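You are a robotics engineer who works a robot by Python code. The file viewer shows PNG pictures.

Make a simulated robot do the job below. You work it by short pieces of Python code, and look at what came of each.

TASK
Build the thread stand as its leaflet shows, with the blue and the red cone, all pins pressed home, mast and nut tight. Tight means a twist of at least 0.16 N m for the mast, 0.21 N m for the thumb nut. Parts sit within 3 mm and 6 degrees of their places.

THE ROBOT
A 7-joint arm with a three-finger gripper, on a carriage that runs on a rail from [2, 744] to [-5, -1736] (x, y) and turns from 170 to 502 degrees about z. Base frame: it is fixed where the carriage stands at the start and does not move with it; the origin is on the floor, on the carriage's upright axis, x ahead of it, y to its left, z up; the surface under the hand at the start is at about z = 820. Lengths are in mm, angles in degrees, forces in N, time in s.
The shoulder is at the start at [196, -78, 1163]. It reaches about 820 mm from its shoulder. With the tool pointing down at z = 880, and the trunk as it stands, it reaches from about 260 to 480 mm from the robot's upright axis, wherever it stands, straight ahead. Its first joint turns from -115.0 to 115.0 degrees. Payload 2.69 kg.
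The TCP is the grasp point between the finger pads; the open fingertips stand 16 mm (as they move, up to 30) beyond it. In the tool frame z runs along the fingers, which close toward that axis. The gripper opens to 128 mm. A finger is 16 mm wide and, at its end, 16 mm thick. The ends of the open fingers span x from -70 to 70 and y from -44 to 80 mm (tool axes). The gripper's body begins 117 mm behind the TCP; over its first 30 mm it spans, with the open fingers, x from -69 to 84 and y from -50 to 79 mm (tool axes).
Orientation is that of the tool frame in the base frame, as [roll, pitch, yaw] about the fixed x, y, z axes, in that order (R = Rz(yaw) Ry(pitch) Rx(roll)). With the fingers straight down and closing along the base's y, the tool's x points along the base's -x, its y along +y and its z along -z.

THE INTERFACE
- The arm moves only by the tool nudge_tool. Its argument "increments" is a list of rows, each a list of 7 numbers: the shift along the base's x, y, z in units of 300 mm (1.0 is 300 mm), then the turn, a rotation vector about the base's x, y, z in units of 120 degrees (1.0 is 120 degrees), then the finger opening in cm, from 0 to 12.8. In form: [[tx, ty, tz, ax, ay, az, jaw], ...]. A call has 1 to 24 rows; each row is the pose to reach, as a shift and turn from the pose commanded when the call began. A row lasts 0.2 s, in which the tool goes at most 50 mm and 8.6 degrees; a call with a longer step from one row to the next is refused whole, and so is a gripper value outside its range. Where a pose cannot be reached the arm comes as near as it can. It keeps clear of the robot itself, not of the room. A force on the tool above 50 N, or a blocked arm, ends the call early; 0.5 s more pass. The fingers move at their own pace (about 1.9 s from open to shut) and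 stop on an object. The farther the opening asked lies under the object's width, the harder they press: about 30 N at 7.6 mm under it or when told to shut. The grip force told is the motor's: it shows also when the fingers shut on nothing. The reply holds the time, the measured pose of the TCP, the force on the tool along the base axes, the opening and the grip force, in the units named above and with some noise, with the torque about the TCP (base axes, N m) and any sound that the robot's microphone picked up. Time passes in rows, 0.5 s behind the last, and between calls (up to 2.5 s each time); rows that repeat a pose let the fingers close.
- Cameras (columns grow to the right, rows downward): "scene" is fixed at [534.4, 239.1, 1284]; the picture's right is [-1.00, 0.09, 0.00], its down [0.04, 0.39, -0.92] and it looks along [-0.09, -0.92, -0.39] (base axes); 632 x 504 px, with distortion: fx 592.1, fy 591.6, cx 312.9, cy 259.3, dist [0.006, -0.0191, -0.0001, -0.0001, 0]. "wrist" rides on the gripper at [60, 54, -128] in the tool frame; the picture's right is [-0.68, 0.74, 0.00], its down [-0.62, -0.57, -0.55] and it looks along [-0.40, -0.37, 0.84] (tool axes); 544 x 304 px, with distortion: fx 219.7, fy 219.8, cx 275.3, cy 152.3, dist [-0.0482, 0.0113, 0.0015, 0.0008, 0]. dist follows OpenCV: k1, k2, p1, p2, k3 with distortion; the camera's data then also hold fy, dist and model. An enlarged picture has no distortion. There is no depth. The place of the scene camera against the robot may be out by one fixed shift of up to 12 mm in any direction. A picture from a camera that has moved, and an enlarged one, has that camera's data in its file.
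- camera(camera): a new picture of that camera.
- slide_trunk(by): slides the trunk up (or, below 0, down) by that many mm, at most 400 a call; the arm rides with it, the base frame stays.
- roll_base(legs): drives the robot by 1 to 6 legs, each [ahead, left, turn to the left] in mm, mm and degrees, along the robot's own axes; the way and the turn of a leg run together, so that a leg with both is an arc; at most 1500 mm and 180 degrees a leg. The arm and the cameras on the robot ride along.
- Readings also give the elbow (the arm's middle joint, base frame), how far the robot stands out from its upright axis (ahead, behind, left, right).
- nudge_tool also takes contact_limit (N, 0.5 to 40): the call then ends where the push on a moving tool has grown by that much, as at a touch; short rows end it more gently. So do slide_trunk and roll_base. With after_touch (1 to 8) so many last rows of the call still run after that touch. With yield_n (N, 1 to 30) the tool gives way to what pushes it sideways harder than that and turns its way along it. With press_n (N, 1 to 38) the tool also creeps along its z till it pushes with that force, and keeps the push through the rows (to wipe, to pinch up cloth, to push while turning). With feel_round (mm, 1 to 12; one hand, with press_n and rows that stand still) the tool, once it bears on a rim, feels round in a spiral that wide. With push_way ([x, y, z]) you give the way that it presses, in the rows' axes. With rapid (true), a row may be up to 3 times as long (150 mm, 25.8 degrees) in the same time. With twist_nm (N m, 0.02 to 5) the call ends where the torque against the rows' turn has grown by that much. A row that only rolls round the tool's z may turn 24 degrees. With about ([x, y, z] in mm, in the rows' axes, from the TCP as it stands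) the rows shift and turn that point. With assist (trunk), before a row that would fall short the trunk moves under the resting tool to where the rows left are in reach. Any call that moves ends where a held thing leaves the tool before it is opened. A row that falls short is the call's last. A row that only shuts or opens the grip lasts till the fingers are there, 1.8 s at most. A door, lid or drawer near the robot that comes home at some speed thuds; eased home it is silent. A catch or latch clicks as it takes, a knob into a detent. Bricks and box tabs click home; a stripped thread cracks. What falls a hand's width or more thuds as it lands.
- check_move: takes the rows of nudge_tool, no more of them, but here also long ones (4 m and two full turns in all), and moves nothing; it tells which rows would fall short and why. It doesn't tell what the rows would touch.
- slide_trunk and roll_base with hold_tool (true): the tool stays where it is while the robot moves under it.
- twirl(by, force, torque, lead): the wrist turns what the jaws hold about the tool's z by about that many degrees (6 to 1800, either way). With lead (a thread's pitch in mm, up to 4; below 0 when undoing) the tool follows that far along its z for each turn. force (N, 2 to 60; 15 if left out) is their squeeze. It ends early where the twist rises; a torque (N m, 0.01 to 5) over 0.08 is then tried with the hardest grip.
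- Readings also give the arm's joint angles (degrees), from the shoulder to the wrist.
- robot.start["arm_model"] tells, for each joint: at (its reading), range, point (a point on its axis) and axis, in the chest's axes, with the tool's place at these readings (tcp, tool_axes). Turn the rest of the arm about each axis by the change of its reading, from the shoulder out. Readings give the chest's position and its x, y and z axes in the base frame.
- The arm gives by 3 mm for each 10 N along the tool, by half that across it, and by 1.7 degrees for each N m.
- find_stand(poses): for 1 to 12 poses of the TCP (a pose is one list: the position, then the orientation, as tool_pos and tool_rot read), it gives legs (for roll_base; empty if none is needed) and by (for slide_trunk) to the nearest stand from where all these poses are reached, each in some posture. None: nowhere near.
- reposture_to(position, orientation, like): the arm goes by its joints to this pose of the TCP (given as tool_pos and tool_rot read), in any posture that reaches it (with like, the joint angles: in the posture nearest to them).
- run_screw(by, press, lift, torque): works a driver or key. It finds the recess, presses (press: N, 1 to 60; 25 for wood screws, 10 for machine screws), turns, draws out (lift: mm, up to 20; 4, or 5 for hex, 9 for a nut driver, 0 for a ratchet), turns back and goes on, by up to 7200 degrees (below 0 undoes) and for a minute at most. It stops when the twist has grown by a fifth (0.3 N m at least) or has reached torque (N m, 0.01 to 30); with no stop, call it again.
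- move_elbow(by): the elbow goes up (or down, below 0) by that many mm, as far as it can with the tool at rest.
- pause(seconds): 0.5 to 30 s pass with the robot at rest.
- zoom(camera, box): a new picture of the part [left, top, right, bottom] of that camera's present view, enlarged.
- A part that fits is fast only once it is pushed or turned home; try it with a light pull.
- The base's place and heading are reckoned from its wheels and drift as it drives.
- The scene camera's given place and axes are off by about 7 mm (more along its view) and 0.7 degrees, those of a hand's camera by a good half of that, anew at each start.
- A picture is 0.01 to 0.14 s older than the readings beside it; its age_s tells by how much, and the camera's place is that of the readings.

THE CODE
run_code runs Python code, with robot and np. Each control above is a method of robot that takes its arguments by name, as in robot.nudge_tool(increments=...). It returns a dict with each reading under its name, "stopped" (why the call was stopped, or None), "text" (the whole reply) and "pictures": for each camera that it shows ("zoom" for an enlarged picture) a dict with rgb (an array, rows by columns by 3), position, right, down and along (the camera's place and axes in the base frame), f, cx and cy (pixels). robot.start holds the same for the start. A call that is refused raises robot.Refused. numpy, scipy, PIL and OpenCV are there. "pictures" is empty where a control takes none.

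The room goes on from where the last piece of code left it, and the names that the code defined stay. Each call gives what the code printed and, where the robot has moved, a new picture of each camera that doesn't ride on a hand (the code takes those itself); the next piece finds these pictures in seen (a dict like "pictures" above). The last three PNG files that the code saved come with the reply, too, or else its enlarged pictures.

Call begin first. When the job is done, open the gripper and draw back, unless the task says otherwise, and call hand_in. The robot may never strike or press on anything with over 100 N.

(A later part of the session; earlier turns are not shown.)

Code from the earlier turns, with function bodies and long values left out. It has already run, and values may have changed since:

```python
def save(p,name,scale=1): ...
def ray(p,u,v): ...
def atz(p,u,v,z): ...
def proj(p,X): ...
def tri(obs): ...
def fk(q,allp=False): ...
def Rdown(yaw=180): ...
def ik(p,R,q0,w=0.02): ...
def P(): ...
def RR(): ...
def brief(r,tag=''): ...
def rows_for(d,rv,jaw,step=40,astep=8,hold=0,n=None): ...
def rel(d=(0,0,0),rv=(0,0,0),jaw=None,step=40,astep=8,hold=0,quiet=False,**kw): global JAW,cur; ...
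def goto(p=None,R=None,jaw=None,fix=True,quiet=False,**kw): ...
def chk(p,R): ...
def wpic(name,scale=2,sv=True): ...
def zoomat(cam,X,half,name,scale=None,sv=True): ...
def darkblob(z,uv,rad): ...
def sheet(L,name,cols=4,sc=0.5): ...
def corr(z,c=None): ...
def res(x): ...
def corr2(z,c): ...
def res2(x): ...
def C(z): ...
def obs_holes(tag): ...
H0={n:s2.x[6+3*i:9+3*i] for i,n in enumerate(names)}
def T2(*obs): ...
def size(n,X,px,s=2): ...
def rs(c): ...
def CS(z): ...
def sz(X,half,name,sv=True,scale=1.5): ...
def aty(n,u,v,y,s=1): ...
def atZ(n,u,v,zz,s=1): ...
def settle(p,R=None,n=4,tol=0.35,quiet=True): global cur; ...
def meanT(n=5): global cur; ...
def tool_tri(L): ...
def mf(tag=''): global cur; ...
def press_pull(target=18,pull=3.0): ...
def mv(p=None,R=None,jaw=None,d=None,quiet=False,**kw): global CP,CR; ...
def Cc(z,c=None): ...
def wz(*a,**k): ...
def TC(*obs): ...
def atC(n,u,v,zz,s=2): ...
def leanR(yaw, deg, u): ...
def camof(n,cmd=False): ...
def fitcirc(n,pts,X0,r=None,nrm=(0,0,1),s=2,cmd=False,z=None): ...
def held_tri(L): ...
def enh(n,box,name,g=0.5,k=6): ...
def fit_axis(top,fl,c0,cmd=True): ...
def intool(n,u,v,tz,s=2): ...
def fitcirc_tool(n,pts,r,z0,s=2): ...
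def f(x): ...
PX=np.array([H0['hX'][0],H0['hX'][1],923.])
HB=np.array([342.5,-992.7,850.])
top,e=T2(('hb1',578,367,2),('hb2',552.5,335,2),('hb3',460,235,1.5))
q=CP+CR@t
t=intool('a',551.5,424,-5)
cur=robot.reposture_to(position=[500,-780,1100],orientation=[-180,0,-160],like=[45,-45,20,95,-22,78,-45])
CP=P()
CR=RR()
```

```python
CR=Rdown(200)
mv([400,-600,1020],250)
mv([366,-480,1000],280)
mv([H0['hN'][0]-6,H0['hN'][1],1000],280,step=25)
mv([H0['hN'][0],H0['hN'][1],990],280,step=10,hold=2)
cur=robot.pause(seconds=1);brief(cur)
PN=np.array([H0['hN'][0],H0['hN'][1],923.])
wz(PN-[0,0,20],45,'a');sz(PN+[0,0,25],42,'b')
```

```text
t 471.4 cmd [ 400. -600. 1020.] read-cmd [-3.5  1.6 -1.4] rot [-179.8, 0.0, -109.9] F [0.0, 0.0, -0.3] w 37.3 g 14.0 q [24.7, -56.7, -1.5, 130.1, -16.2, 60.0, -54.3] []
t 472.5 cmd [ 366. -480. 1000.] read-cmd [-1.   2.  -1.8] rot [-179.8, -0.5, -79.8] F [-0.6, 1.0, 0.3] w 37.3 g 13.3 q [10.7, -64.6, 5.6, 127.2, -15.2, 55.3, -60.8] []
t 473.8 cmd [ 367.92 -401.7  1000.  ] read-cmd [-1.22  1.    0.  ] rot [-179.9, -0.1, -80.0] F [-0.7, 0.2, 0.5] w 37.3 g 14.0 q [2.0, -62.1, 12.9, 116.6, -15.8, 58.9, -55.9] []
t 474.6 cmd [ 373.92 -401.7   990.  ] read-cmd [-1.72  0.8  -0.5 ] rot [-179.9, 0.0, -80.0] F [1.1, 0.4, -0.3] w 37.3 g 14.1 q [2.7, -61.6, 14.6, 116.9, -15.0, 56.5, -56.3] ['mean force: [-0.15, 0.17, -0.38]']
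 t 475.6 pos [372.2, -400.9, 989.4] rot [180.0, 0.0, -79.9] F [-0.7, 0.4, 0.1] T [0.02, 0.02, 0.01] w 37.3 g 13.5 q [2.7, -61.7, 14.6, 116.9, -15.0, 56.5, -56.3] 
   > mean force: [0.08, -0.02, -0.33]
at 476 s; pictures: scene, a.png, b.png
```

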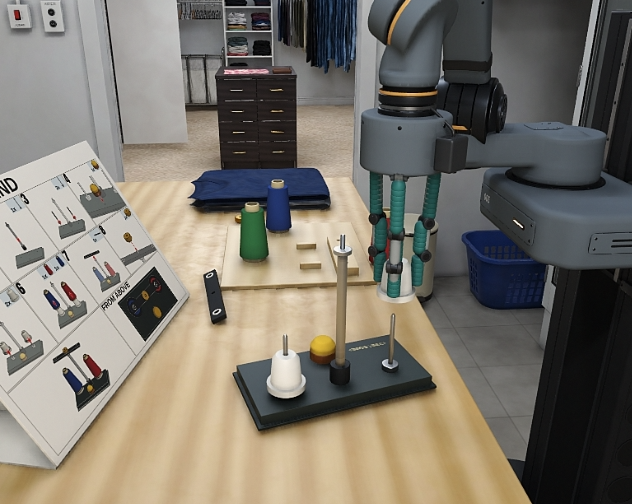

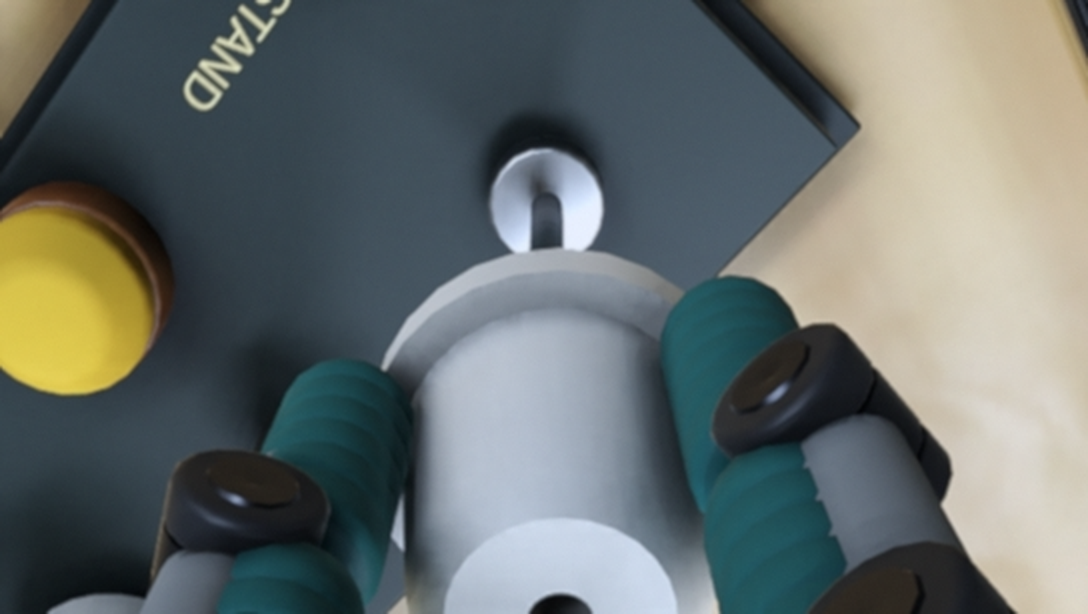

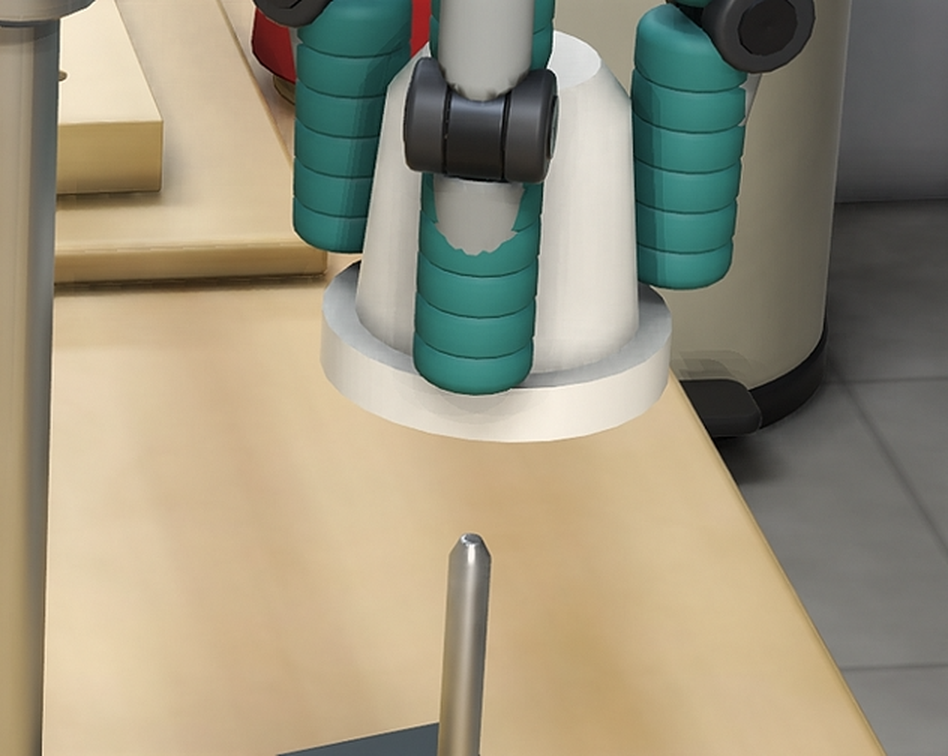

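```python
a=atZ('a',547,204,847.7,2);b=atC('a',547,204,847.7);print(a-P(),b-CP)
d=((a-P())+(b-CP))/2
s1_,s2_=aty('b',494,368,-401.7,1.5),aty('b',471,539,-401.7,1.5);print('scene',s1_,s2_)
dx=(d[0]+s2_[0]-s1_[0])/2;dy=d[1];print(dx,dy)
mv(d=[dx,dy,-20],step=5)
mv(d=[0,0,-24],step=2,contact_limit=3)
ok=not cur['stopped']
mf()
if ok:
    mv(d=[0,0,-40],step=2,contact_limit=4);ok=not cur['stopped'];mf()
if ok:
    mv(d=[0,0,-24],step=1.5,contact_limit=4);mf()
sz(PN+[0,0,-45],42,'b')
```

```text
[   1.25   -1.25 -141.7 ] [   1.34   -1.11 -142.3 ]
scene [ 371.06 -401.7   948.79] [ 372.99 -401.7   921.78]
1.6120718381272638 -1.1774810896983752
t 477.1 cmd [ 375.53 -402.88  970.  ] read-cmd [-2.03  1.08 -0.1 ] rot [-179.9, 0.0, -79.9] F [0.5, -0.4, 0.6] w 37.3 g 14.3 q [6.2, -65.6, 18.3, 116.8, -13.7, 52.3, -54.7] []
t 479.9 cmd [ 375.53 -402.88  946.  ] read-cmd [-0.43  0.78 -1.4 ] rot [-179.9, 0.1, -80.0] F [-0.9, 1.7, -0.8] w 37.3 g 13.5 q [7.0, -66.4, 21.6, 118.7, -11.9, 46.0, -52.8] []
 pos [375.1, -402.2, 944.5] meanF [-0.04, 2.35, 0.14] T [0.08, 0.01, 0.01] w 37.3 []
t 485.2 cmd [ 375.53 -402.88  906.  ] read-cmd [ 0.27  1.28 -2.  ] rot [179.9, 0.0, -80.0] F [0.1, -0.3, 0.2] w 37.3 g 13.6 q [7.8, -67.6, 28.1, 120.5, -9.3, 36.4, -49.9] []
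 pos [375.8, -401.6, 904.4] meanF [0.03, -0.21, 0.01] T [-0.01, -0.02, -0.01] w 37.3 []
 t 489.4 pos [375.0, -402.3, 888.8] rot [-180.0, 0.1, -80.1] F [-0.1, 0.9, 0.3] T [0.01, 0.03, -0.03] w 37.3 g 13.6 q [8.2, -68.0, 30.6, 120.9, -8.4, 32.9, -48.8] STOP:stopped in row 13: the force on the tool changed by as much as was asked; the commanded pose now lies on the row's line, as far along as the tool got
   > joints allow a turn about the tool's z of: [220.0, -120.0]
   > stopped in row 13: the force on the tool changed by as much as was asked; the commanded pose now lies on the row's line, as far along as the tool got
 pos [375.0, -402.3, 888.8] meanF [0.15, 0.03, -0.09] T [0.0, -0.01, -0.01] w 37.3 []
at 490 s; pictures: scene, b.png
```

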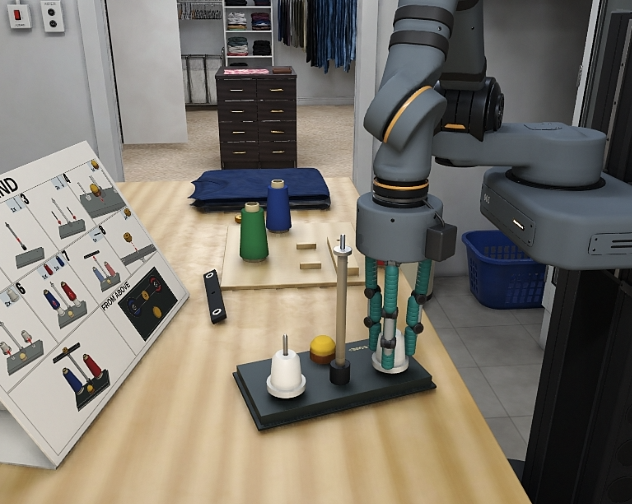

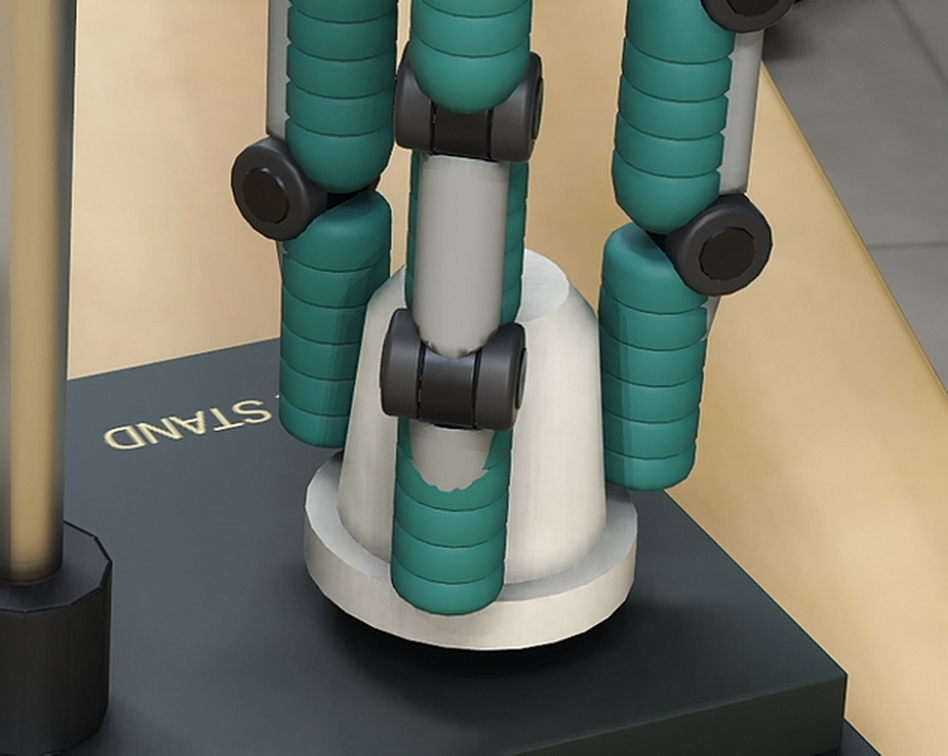

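```python
mv(d=[0,0,-2.5],step=1,quiet=True);mf('press')
mv(d=[0,0,2.5],quiet=True)
mv(jaw=52,hold=2,quiet=True)
mv(d=[0,0,78],step=12)
mv(d=[-10,-10,40],step=20)
sz(PN+[0,0,-45],42,'b')
print('flange bottom',aty('b',470,650,-401.7+24,1.5))
mv([380,-560,1030],250,jaw=90)
BL=np.array([498,-983,935.])
mv([498,-983,1020],200);cur=robot.pause(seconds=1)
wz(BL-[0,0,25],50,'bl1')
sz(BL-[0,0,50],36,'bl2')
```

```text
press pos [375.0, -402.3, 888.8] meanF [0.03, -0.35, 5.57] T [-0.06, -0.02, 0.01] w 37.3 []
t 495.5 cmd [ 375.  -402.3  966.8] read-cmd [-0.6 -0.1  1.1] rot [-180.0, 0.1, -80.0] F [0.0, 0.6, -0.3] w 52.3 g 0.1 q [5.8, -65.0, 18.1, 117.5, -13.5, 51.5, -54.6] []
t 496.6 cmd [ 365.  -412.3 1006.8] read-cmd [-2.   0.7  2. ] rot [-180.0, 0.1, -80.0] F [0.9, 0.0, 0.0] w 52.3 g 0.1 q [5.1, -65.1, 11.1, 116.7, -16.4, 60.8, -56.6] []
flange bottom [ 378.66 -377.7   848.39]
t 498.0 cmd [ 380. -560. 1030.] read-cmd [-1.5  2.3 -0.1] rot [179.7, -0.2, -110.2] F [0.1, 0.0, -0.4] w 90.4 g 0.0 q [19.9, -60.8, -2.9, 128.5, -17.2, 64.0, -46.5] []
t 500.7 cmd [ 498. -983. 1020.] read-cmd [-0.3 -2.   1.6] rot [179.7, 0.1, -160.0] F [-0.2, -0.6, 0.0] w 90.4 g 0.0 q [51.4, -20.2, 29.7, 83.1, -22.4, 79.6, -74.1] []
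at 502 s; pictures: scene, b.png, bl1.png, bl2.png
```

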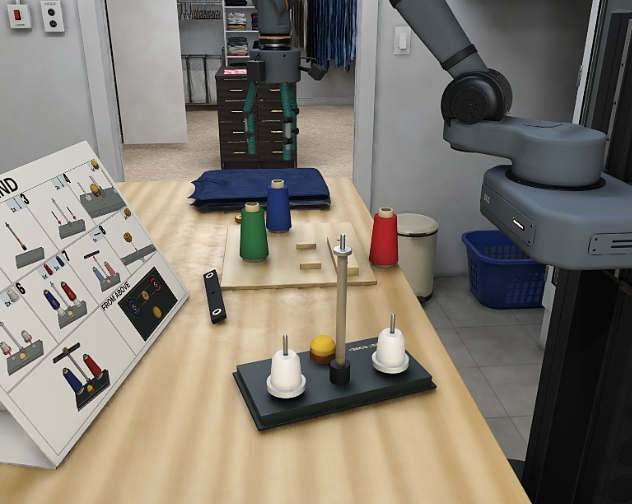

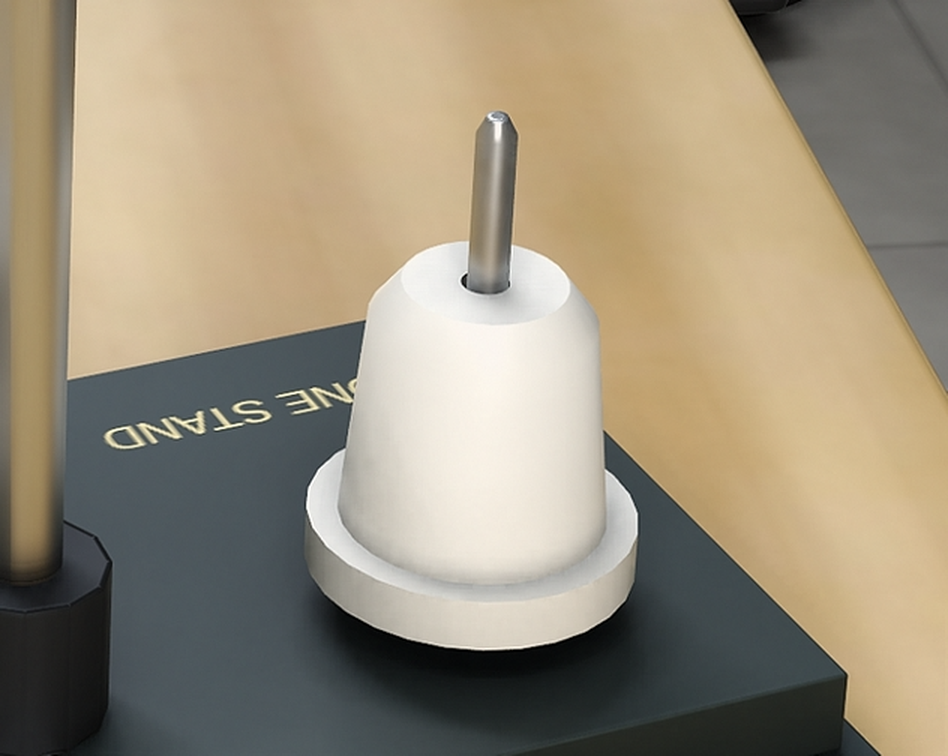

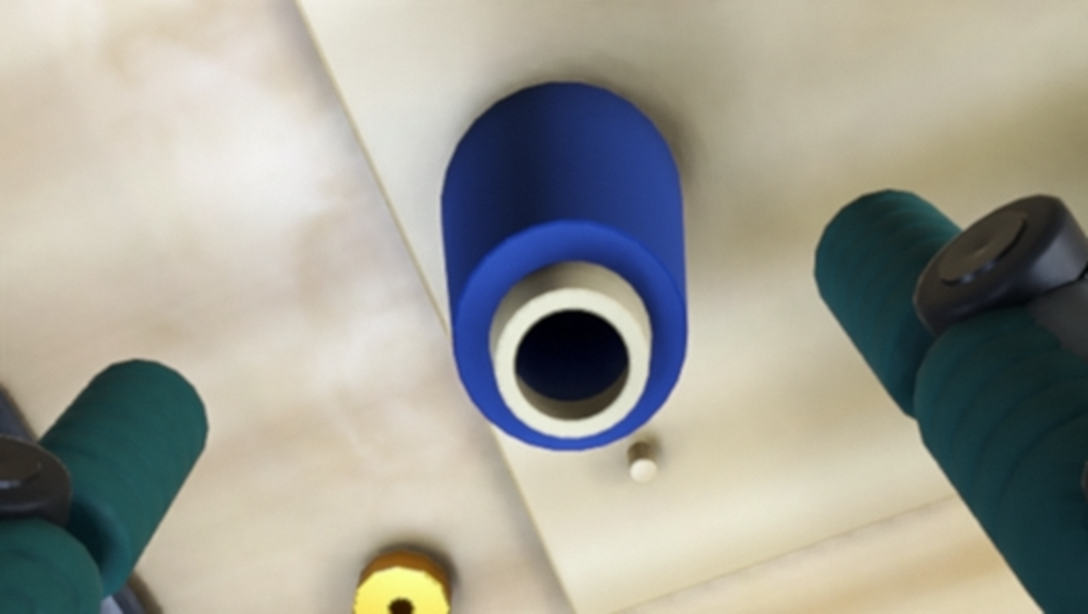

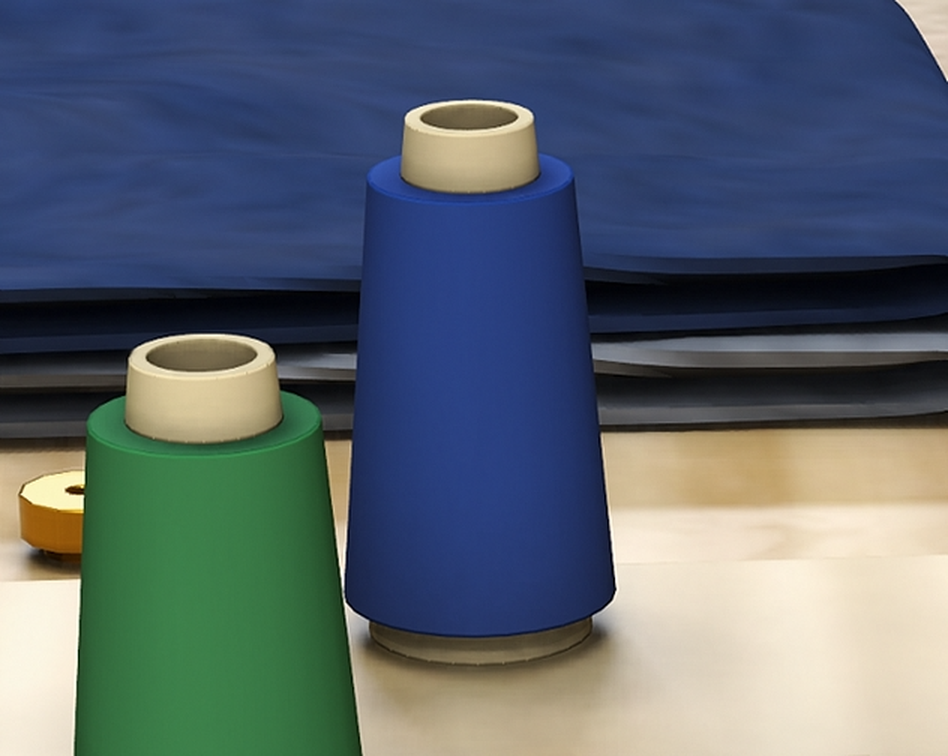

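```python
top,e=TC(('bl1',571,362,2),('bl2',469,116,1.5));print(top,e)
print('dia top',size('bl2',top,208,1.5),'bottom',size('bl2',top-[0,0,95],270,1.5),'tube bottom',size('bl2',top-[0,0,105],223,1.5),'bottom z',aty('bl2',481,664,top[1]+23,1.5))
t=intool('bl1',571,362,P()[2]-top[2]);q=CP+CR@t;print(q)
mv([q[0],q[1],975],jaw=68,step=20)
mv([q[0],q[1],918],step=8,contact_limit=4)
wz(CP-[0,0,5],55,'a')
```

```text
[ 497.44 -977.54  941.86] [0.7 0.7]
dia top 42.393349859013114 bottom 56.6410587355394 tube bottom 46.92139849129564 bottom z [ 499.49 -954.54  831.62]
[ 497.25 -977.61  940.26]
t 502.7 cmd [ 497.25 -977.61  975.  ] read-cmd [0.35 0.61 0.5 ] rot [-180.0, 0.1, -159.9] F [0.2, -0.3, -0.2] w 68.4 g 0.1 q [51.8, -21.8, 31.8, 91.3, -18.2, 66.7, -68.5] []
t 505.3 cmd [ 497.25 -977.61  918.  ] read-cmd [0.85 0.81 0.5 ] rot [-179.9, 0.2, -160.0] F [0.1, -0.1, 0.5] w 68.4 g 0.1 q [52.4, -22.4, 37.7, 96.0, -14.2, 53.9, -64.5] []
at 505 s; pictures: scene, a.png
```

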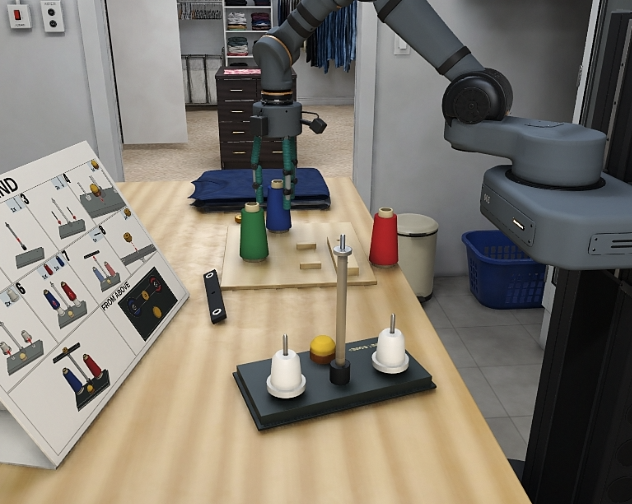

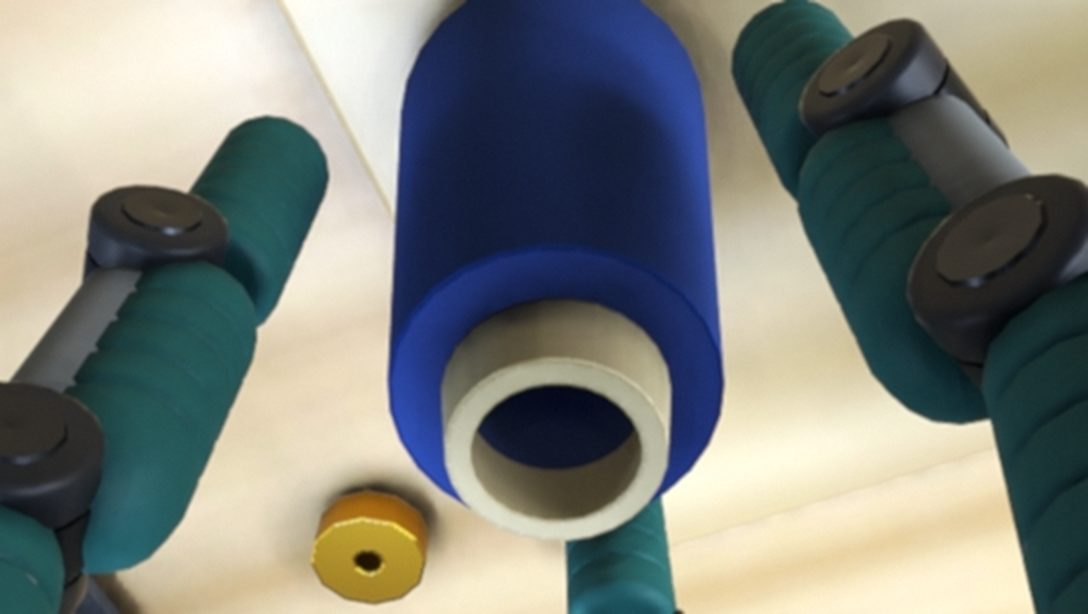

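```python
t=intool('a',556,448,-22.5);print(t)
print('nut',TC(('a',368,561,2),('bl1',401,606,2)),atC('a',368,561,840))
mv(d=CR@[np.clip(t[0],-2,2),np.clip(t[1],-2,2),0],jaw=54,hold=2)
mv(jaw=43,hold=3)
ZB=CP[2]
mv(d=[0,0,25],step=5,hold=2)
mv([480,-940,1060],200,step=25)
mv([390,-600,1050],260)
mv([362,-470,1040],280)
mv([H0['hN'][0]-6,H0['hN'][1],1035],280,step=20)
mv([H0['hN'][0],H0['hN'][1],1025],280,step=10,hold=2)
cur=robot.pause(seconds=1);brief(cur)
wz(PN-[0,0,20],55,'a');sz(PN+[0,0,10],60,'b')
```

```text
[ -1.3   -1.07 -22.5 ]
nut (array([  575.14, -1056.15,   845.4 ]), array([0.39, 0.39])) [  579.33 -1058.68   840.  ]
t 506.0 cmd [ 498.84 -978.17  918.  ] read-cmd [-0.64  0.17  0.2 ] rot [180.0, 0.2, -160.0] F [-0.7, 0.5, -0.4] w 54.5 g 0.0 q [52.2, -22.2, 37.9, 95.4, -14.3, 54.4, -64.7] ['mean force: [0.03, 0.1, -0.38]']
t 511.8 cmd [ 498.84 -978.17  918.  ] read-cmd [0.96 1.07 0.3 ] rot [-180.0, 0.1, -159.9] F [-0.4, 0.4, 0.5] w 47.0 g 11.8 q [52.2, -22.3, 37.9, 95.4, -14.3, 54.4, -64.6] ['mean force: [-0.02, 0.01, -0.05]']
t 513.3 cmd [ 498.84 -978.17  943.  ] read-cmd [ 0.56  0.67 -0.7 ] rot [-180.0, 0.1, -159.9] F [-0.2, -0.4, -1.2] w 47.0 g 11.4 q [51.8, -21.7, 35.2, 93.8, -15.9, 59.5, -66.3] ['mean force: [-0.12, -0.16, -0.84]']
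t 514.8 cmd [ 480. -940. 1060.] read-cmd [ 1.4  0.7 -0.3] rot [-180.0, 0.1, -159.9] F [-0.2, 0.2, -0.9] w 47.0 g 11.2 q [51.6, -25.3, 20.1, 89.9, -23.8, 82.9, -70.5] []
t 517.2 cmd [ 390. -600. 1050.] read-cmd [-2.   0.5  0.1] rot [179.9, -0.1, -100.0] F [-0.3, -0.2, -0.9] w 47.0 g 11.9 q [24.5, -57.3, -6.1, 126.5, -19.4, 70.2, -66.8] []
t 518.5 cmd [ 362. -470. 1040.] read-cmd [-2.8  0.6  1.6] rot [-180.0, -0.4, -80.3] F [-0.6, 0.0, -0.5] w 47.0 g 11.2 q [8.2, -63.6, 0.7, 121.6, -19.1, 68.0, -63.1] []
t 519.8 cmd [ 367.92 -401.7  1035.  ] read-cmd [-0.52  0.3  -2.2 ] rot [-179.9, 0.1, -79.9] F [0.4, 0.6, -1.5] w 47.0 g 11.1 q [1.3, -60.9, 9.2, 112.5, -18.8, 68.4, -59.5] []
t 521.3 cmd [ 373.92 -401.7  1025.  ] read-cmd [-0.92 -0.9   0.2 ] rot [-179.9, 0.1, -79.9] F [0.4, -0.2, -1.1] w 47.0 g 11.1 q [1.9, -60.5, 10.7, 112.9, -17.9, 65.9, -59.7] ['mean force: [-0.1, 0.09, -1.0]']
 t 522.3 pos [372.8, -402.6, 1025.1] rot [-179.9, 0.1, -79.9] F [0.4, -0.2, -1.4] T [-0.03, 0.0, 0.03] w 47.0 g 11.5 q [1.8, -60.5, 10.7, 112.9, -17.9, 66.0, -59.7] 
   > mean force: [-0.2, 0.03, -0.94]
at 522 s; pictures: scene, a.png, b.png
```

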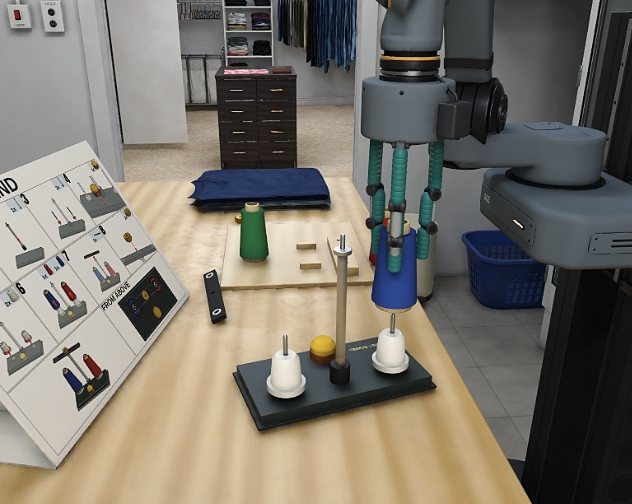

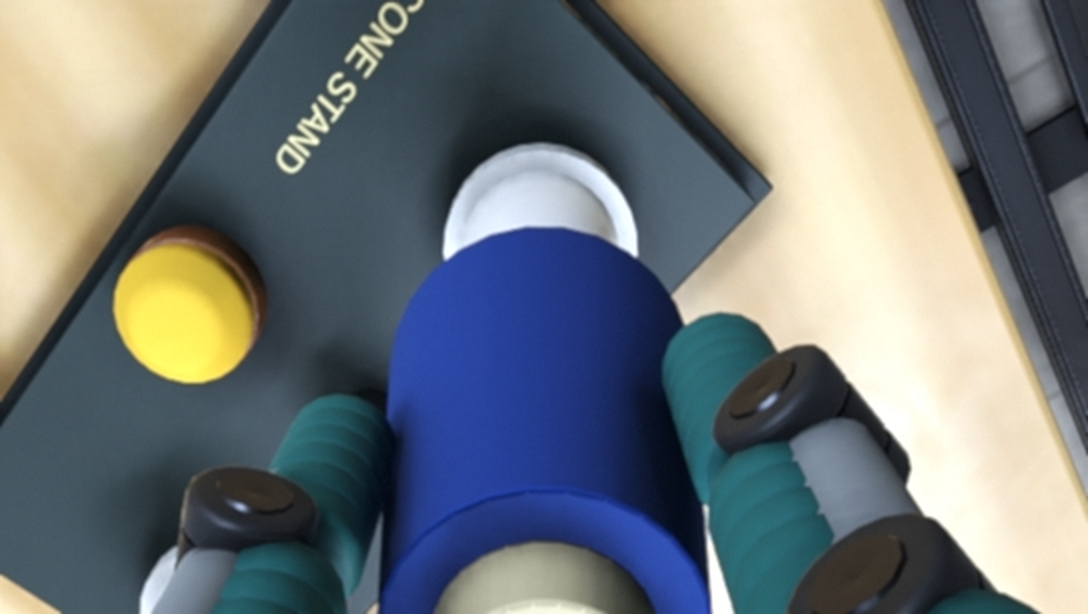

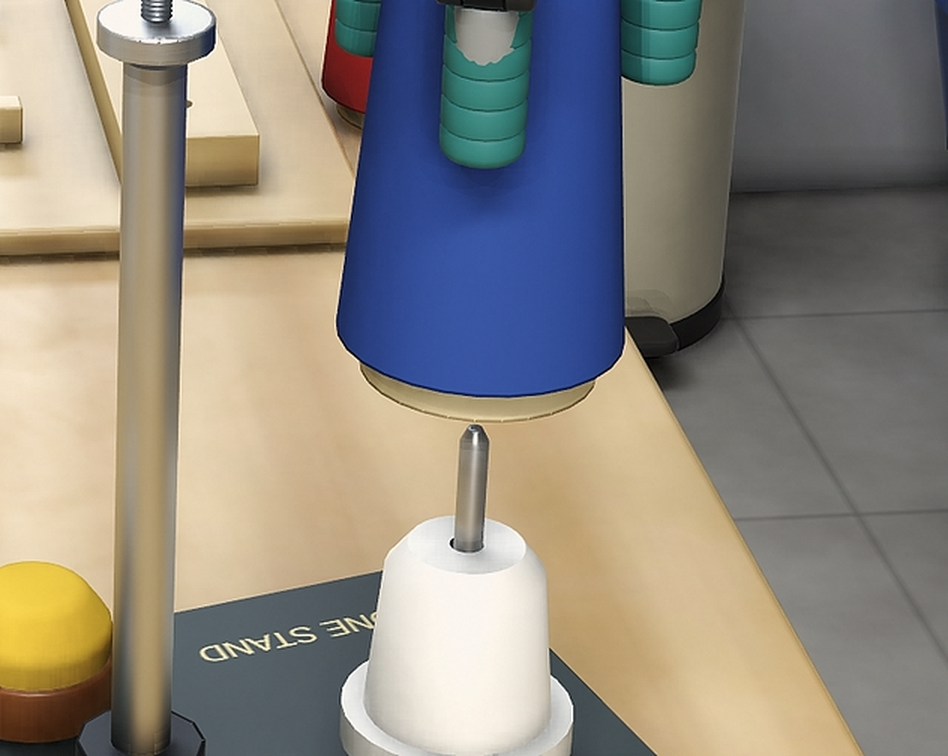

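```python
mv(d=[0.3,0,-45],step=4,contact_limit=4);ok=not cur['stopped'];mf()
if ok:
    mv(d=[0,0,-42],step=2,contact_limit=4);mf()
sz(PN+[0,0,-30],55,'b')
```

```text
t 525.2 cmd [ 374.22 -401.7   980.  ] read-cmd [-1.42 -0.5   0.7 ] rot [-179.9, 0.1, -79.9] F [0.1, -0.7, -1.5] w 47.0 g 12.2 q [5.1, -64.6, 16.4, 116.4, -14.6, 54.9, -55.4] []
 pos [372.8, -401.9, 980.9] meanF [0.13, 0.31, -0.77] T [0.0, 0.01, -0.01] w 47.0 []
 t 530.6 pos [373.4, -401.2, 946.9] rot [-179.9, 0.1, -79.9] F [0.6, 0.2, 0.4] T [0.01, -0.02, 0.01] w 47.0 g 11.4 q [6.1, -65.6, 21.2, 119.0, -12.0, 46.1, -52.9] STOP:stopped in row 20: the force on the tool changed by as much as was asked; the commanded pose now lies on the row's line, as far along as the tool got
   > joints allow a turn about the tool's z of: [230.0, -120.0]
   > stopped in row 20: the force on the tool changed by as much as was asked; the commanded pose now lies on the row's line, as far along as the tool got
 pos [373.4, -401.2, 946.9] meanF [-0.02, 0.17, 0.27] T [0.0, 0.0, -0.01] w 47.0 []
at 532 s; pictures: scene, b.png
```

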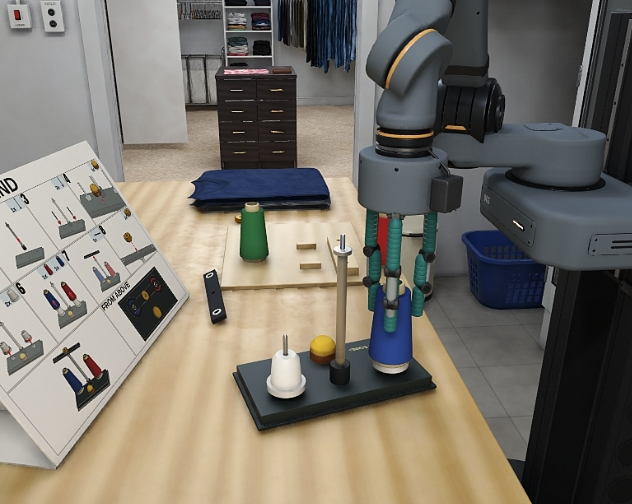

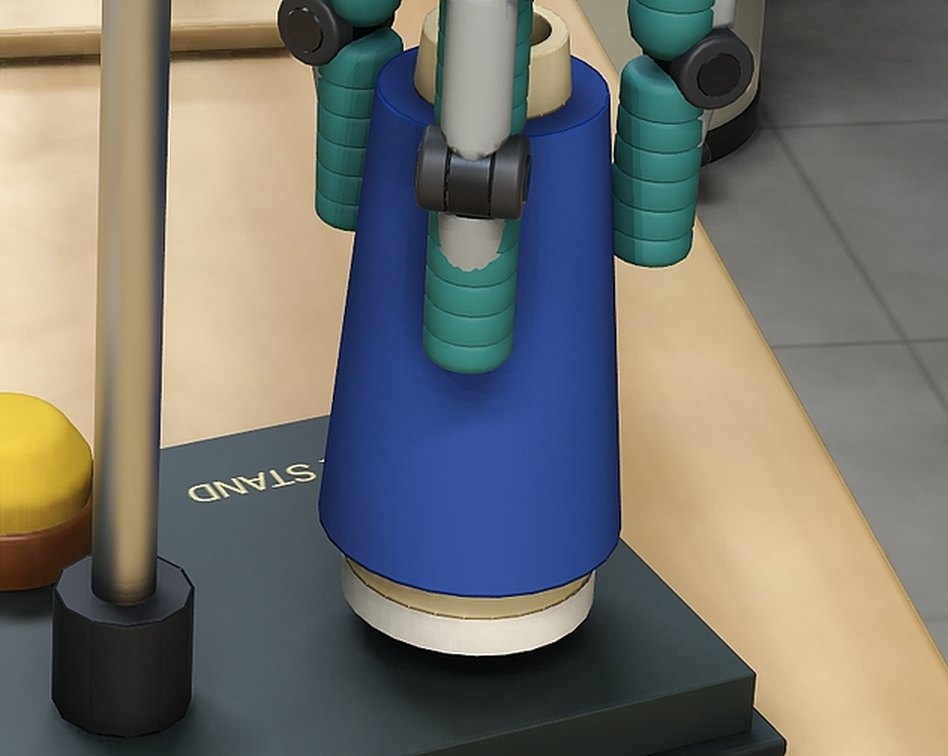

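```python
mv(d=[0,0,-2],step=1,quiet=True);mf('press')
mv(d=[0,0,2],quiet=True)
mv(jaw=62,hold=2,quiet=True)
mv(d=[0,0,70],step=12)
mv(d=[-8,-12,20],step=20)
mv([370,-560,1040],240,jaw=68)
mv([370,-700,1030],160)
RD=np.array([300,-790,933.])
for yaw in (160,106,60): print(yaw,chk([300,-790,1000],yaw),'|',chk([300,-790,911],yaw))
print(robot.find_stand(poses=[[300,-790,1020,-180,0,106],[300,-790,911,-180,0,106]])['text'])
```

```text
press pos [373.0, -401.2, 946.8] meanF [1.01, -0.14, 4.98] T [-0.04, -0.09, 0.01] w 47.0 []
t 536.4 cmd [ 373.4 -401.2 1016.9] read-cmd [-0.7  1.6 -1.9] rot [-179.7, 0.1, -79.7] F [-0.3, -1.1, 0.2] w 61.9 g 0.0 q [3.6, -62.6, 12.2, 112.8, -17.5, 64.1, -58.7] []
t 537.2 cmd [ 365.4 -413.2 1036.9] read-cmd [-0.4  0.8 -1.1] rot [-179.7, 0.2, -79.7] F [0.0, -0.1, -0.2] w 61.9 g 0.0 q [3.9, -63.3, 8.0, 113.3, -18.9, 68.6, -59.8] []
t 538.7 cmd [ 370. -560. 1040.] read-cmd [ 0.7  1.5 -1.6] rot [179.9, 0.3, -120.1] F [0.1, 1.0, 0.3] w 68.1 g 0.1 q [18.1, -59.5, -6.7, 129.9, -18.0, 66.3, -36.9] []
t 541.2 cmd [ 370. -700. 1030.] read-cmd [ 0.9 -0.8 -1. ] rot [-179.9, -0.2, 159.8] F [0.3, 0.1, -0.1] w 68.1 g 0.2 q [42.5, -59.6, -7.5, 133.5, -17.1, 63.5, 19.8] []
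160 every row is in reach | every row is in reach
106 every row is in reach | every row is in reach
60 every row is in reach | every row is in reach
legs: []
by: -100.0
at 541 s; pictures: scene
```

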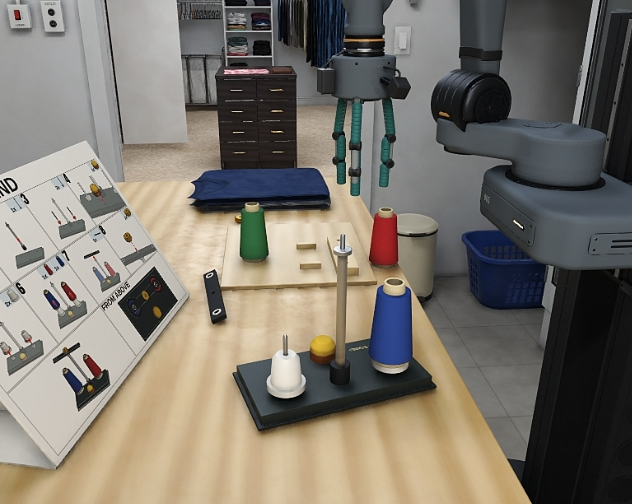

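```python
mv([302,-790,1010],120,step=20,astep=5);cur=robot.pause(seconds=1);brief(cur)
wz(RD-[0,0,25],50,'rd1')
sz(RD-[0,0,50],36,'rd2')
print(chk([302,-790,911],120))
```

```text
t 543.4 cmd [ 302. -790. 1010.] read-cmd [ 0.2  0.3 -1. ] rot [-179.9, -0.3, 119.9] F [0.2, -0.7, 0.1] w 68.1 g 0.1 q [76.5, -81.2, -4.7, 136.1, -14.9, 57.0, 49.3] []
 t 544.4 pos [301.1, -788.0, 1010.7] rot [-179.8, -0.2, 120.1] F [-0.1, 0.0, 0.0] T [0.0, -0.02, 0.0] w 68.1 g 0.0 q [76.4, -81.3, -4.9, 136.1, -15.2, 57.3, 49.3] 
   > mean force: [-0.15, -0.06, -0.08]
every row is in reach
at 544 s; pictures: scene, rd1.png, rd2.png
```

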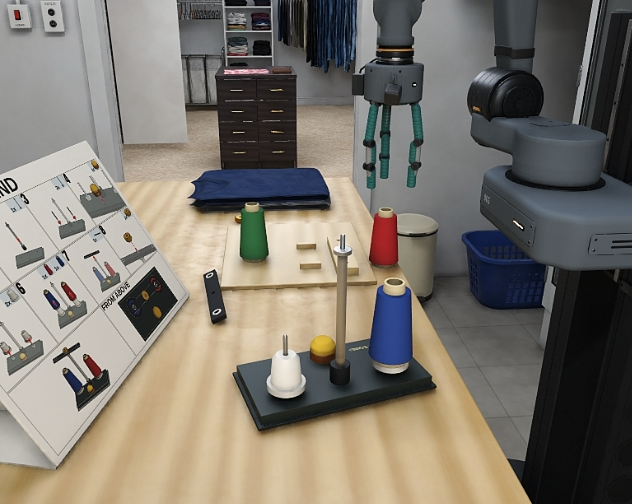

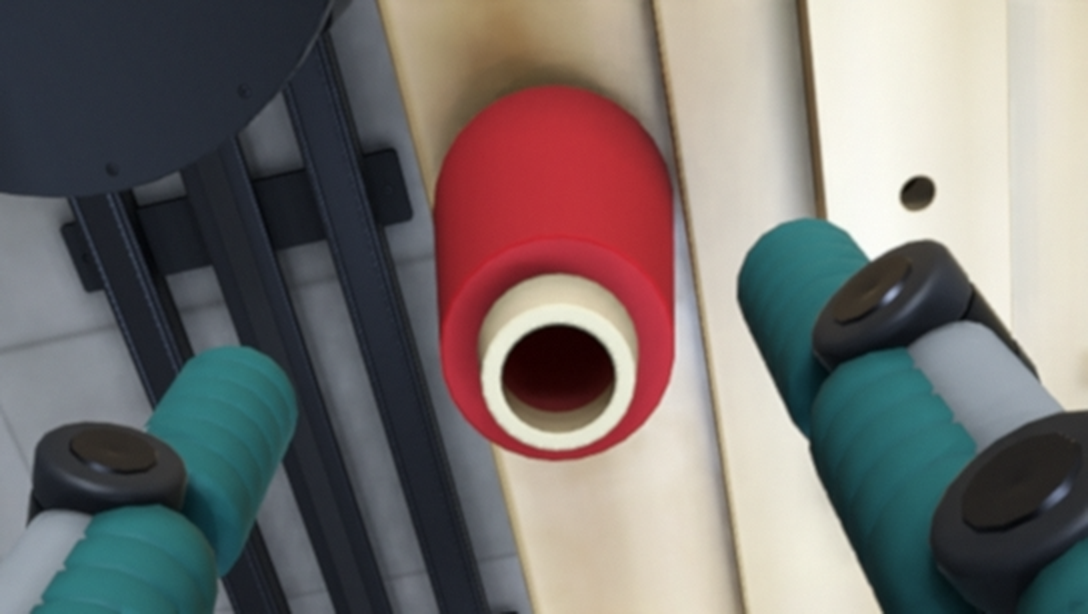

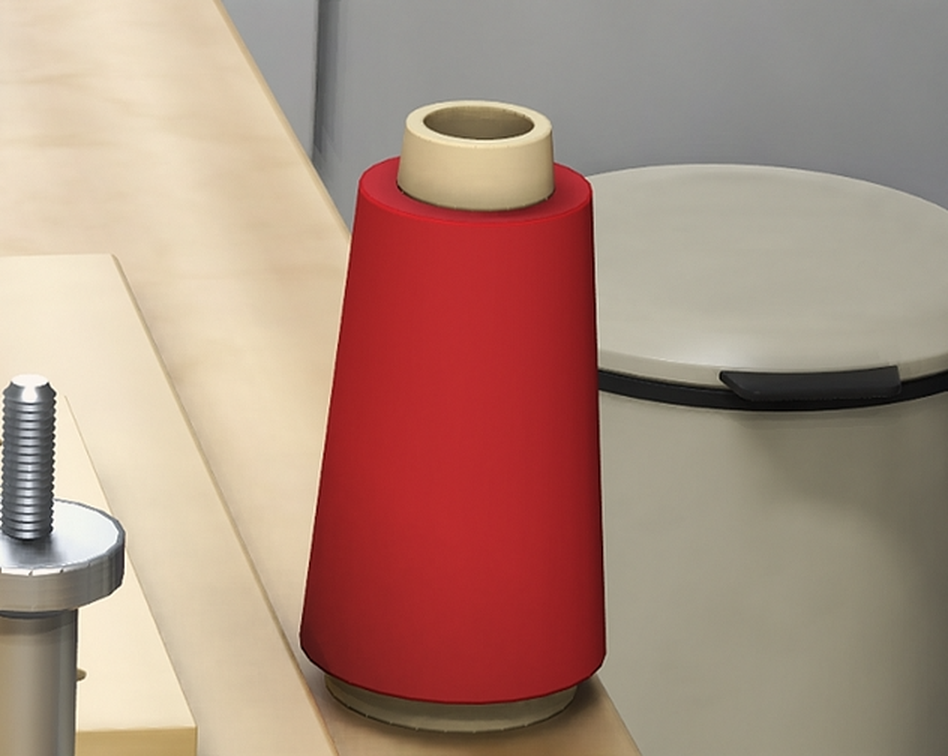

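```python
top,e=TC(('rd1',558,378,2),('rd2',479,122,1.5));print(top,e)
t=intool('rd1',558,378,CP[2]-933);q=CP+CR@t;print(q)
mv([q[0],q[1],970],jaw=70,step=12)
cur=robot.pause(seconds=0.5)
mv([q[0],q[1],911],step=4,contact_limit=4)
cur=robot.pause(seconds=1);brief(cur)
wz(CP-[0,0,5],55,'a')
```

```text
[ 301.92 -795.09  931.3 ] [1.53 1.53]
[ 303.53 -794.78  933.  ]
t 545.6 cmd [ 303.53 -794.78  970.  ] read-cmd [-0.73  0.48 -3.4 ] rot [180.0, 0.1, 120.0] F [-0.7, -0.4, -1.0] w 69.8 g 0.0 q [83.6, -87.7, 4.3, 137.8, -11.5, 43.9, 52.5] []
t 549.6 cmd [ 303.53 -794.78  911.  ] read-cmd [-2.23 -1.02 -2.5 ] rot [179.9, 0.1, 120.0] F [0.6, 0.5, -0.3] w 69.8 g 0.0 q [85.3, -89.4, 15.5, 142.0, -6.7, 25.9, 57.5] []
 t 550.6 pos [301.7, -795.9, 908.7] rot [179.9, 0.1, 120.0] F [-0.4, 0.3, -0.4] T [0.02, -0.03, 0.01] w 69.8 g 0.0 q [85.3, -89.4, 15.4, 142.0, -6.7, 25.9, 57.4] 
   > mean force: [0.01, -0.02, 0.06]
at 551 s; pictures: scene, a.png
```

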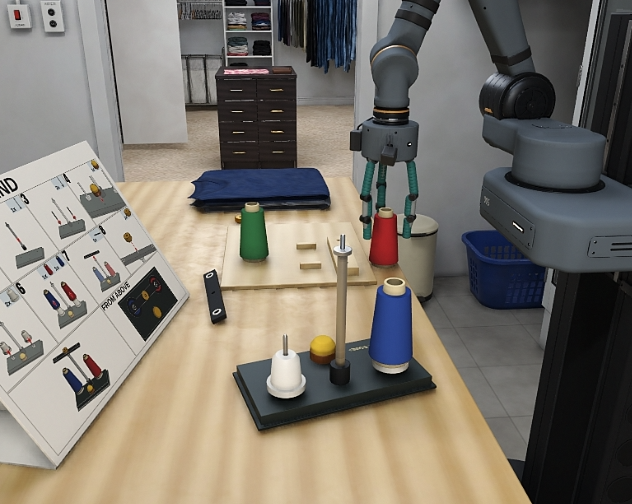

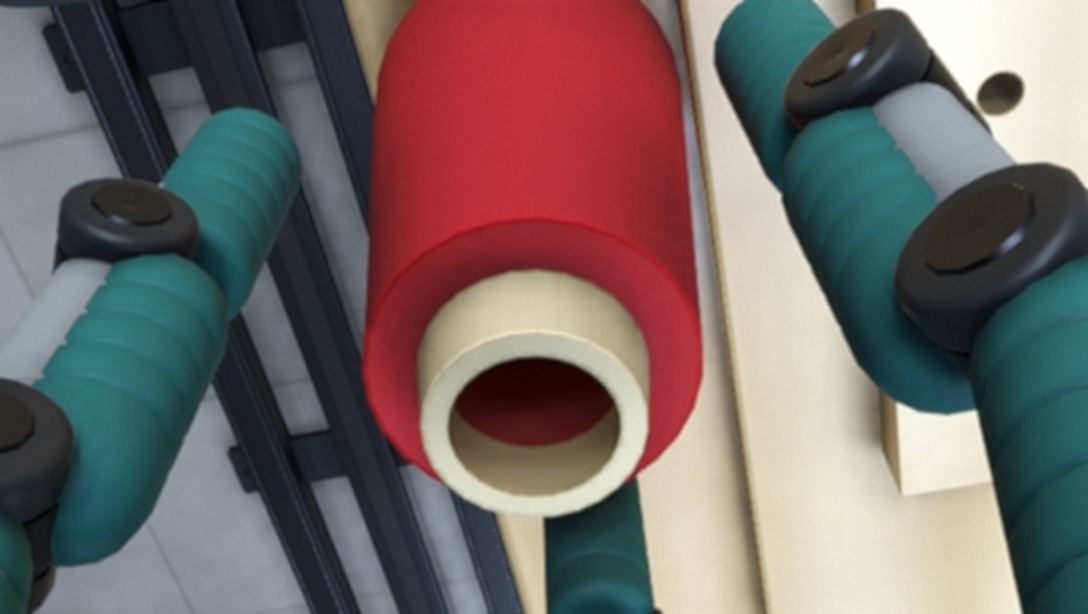

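```python
t=intool('a',534,422,-23.5);print(t)
mv(d=CR@[np.clip(t[0],-2.5,2.5),np.clip(t[1],-2.5,2.5),0],jaw=54,hold=2)
mv(jaw=43,hold=3)
mv(d=[0,0,25],step=5,hold=2)
mv([340,-780,1040],120,step=20)
mv([520,-560,1045],110)
mv([535,-400,1040],106,step=30)
mv([H0['hX'][0]+4,H0['hX'][1],1035],106,step=20)
mv([H0['hX'][0],H0['hX'][1],1025],106,step=10,hold=2)
cur=robot.pause(seconds=1);brief(cur)
wz(PX-[0,0,20],55,'a');sz(PX+[0,0,10],60,'b')
```

```text
[  1.29   1.39 -23.5 ]
t 551.2 cmd [ 304.09 -792.97  911.  ] read-cmd [-0.19  0.17 -0.8 ] rot [179.9, 0.1, 120.0] F [-0.2, 0.1, 0.0] w 53.5 g 0.1 q [85.0, -89.6, 15.5, 141.8, -6.8, 26.0, 57.9] ['mean force: [-0.51, -0.03, -0.3]']
t 557.0 cmd [ 304.09 -792.97  911.  ] read-cmd [-0.39 -0.13 -0.6 ] rot [179.9, 0.1, 120.0] F [-0.5, -0.5, 0.4] w 46.8 g 13.1 q [84.9, -89.5, 15.5, 141.8, -6.9, 26.1, 57.9] ['mean force: [0.04, -0.26, 0.13]']
t 558.5 cmd [ 304.09 -792.97  936.  ] read-cmd [-0.69  0.67 -0.1 ] rot [179.9, 0.2, 120.0] F [-0.4, 0.3, -1.6] w 46.8 g 13.1 q [83.8, -88.5, 9.8, 140.8, -8.9, 33.8, 55.9] ['mean force: [-0.08, 0.52, -0.65]']
t 560.3 cmd [ 340. -780. 1040.] read-cmd [-0.3  0.9 -2.5] rot [179.9, 0.2, 120.0] F [-0.2, 0.3, -1.6] w 46.8 g 12.9 q [75.5, -82.2, -1.5, 123.5, -18.8, 67.9, 47.7] []
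t 562.4 cmd [ 520. -560. 1045.] read-cmd [-0.3  1.1 -1.7] rot [179.8, 0.0, 109.9] F [0.5, -0.8, -0.8] w 46.8 g 12.8 q [43.6, -74.0, 28.9, 79.3, -24.7, 85.0, 75.7] []
t 564.8 cmd [ 535. -400. 1040.] read-cmd [ 0.7  3.  -2. ] rot [-179.8, 0.0, 106.2] F [-0.9, -0.9, -0.6] w 46.8 g 12.7 q [17.7, -60.7, 40.1, 60.0, -28.9, 95.9, 87.7] []
t 566.5 cmd [ 517.28 -362.48 1035.  ] read-cmd [0.22 0.28 0.2 ] rot [-179.9, 0.0, 106.1] F [0.9, -0.3, -0.5] w 46.8 g 13.0 q [15.1, -62.4, 42.1, 56.9, -29.6, 97.4, 91.4] []
t 567.4 cmd [ 513.28 -362.48 1025.  ] read-cmd [-0.38  0.28 -1.5 ] rot [-179.8, 0.0, 106.1] F [-0.3, -0.2, -1.5] w 46.8 g 12.3 q [16.9, -65.0, 42.7, 58.4, -28.4, 94.6, 93.3] ['mean force: [-0.07, 0.1, -1.6]']
 t 568.4 pos [513.0, -362.1, 1023.8] rot [-179.9, 0.0, 106.1] F [-0.7, 0.0, -0.7] T [0.01, 0.02, 0.0] w 46.8 g 12.9 q [16.8, -64.9, 42.7, 58.4, -28.4, 94.6, 93.3] 
   > mean force: [-0.11, 0.14, -0.91]
at 568 s; pictures: scene, a.png, b.png
```

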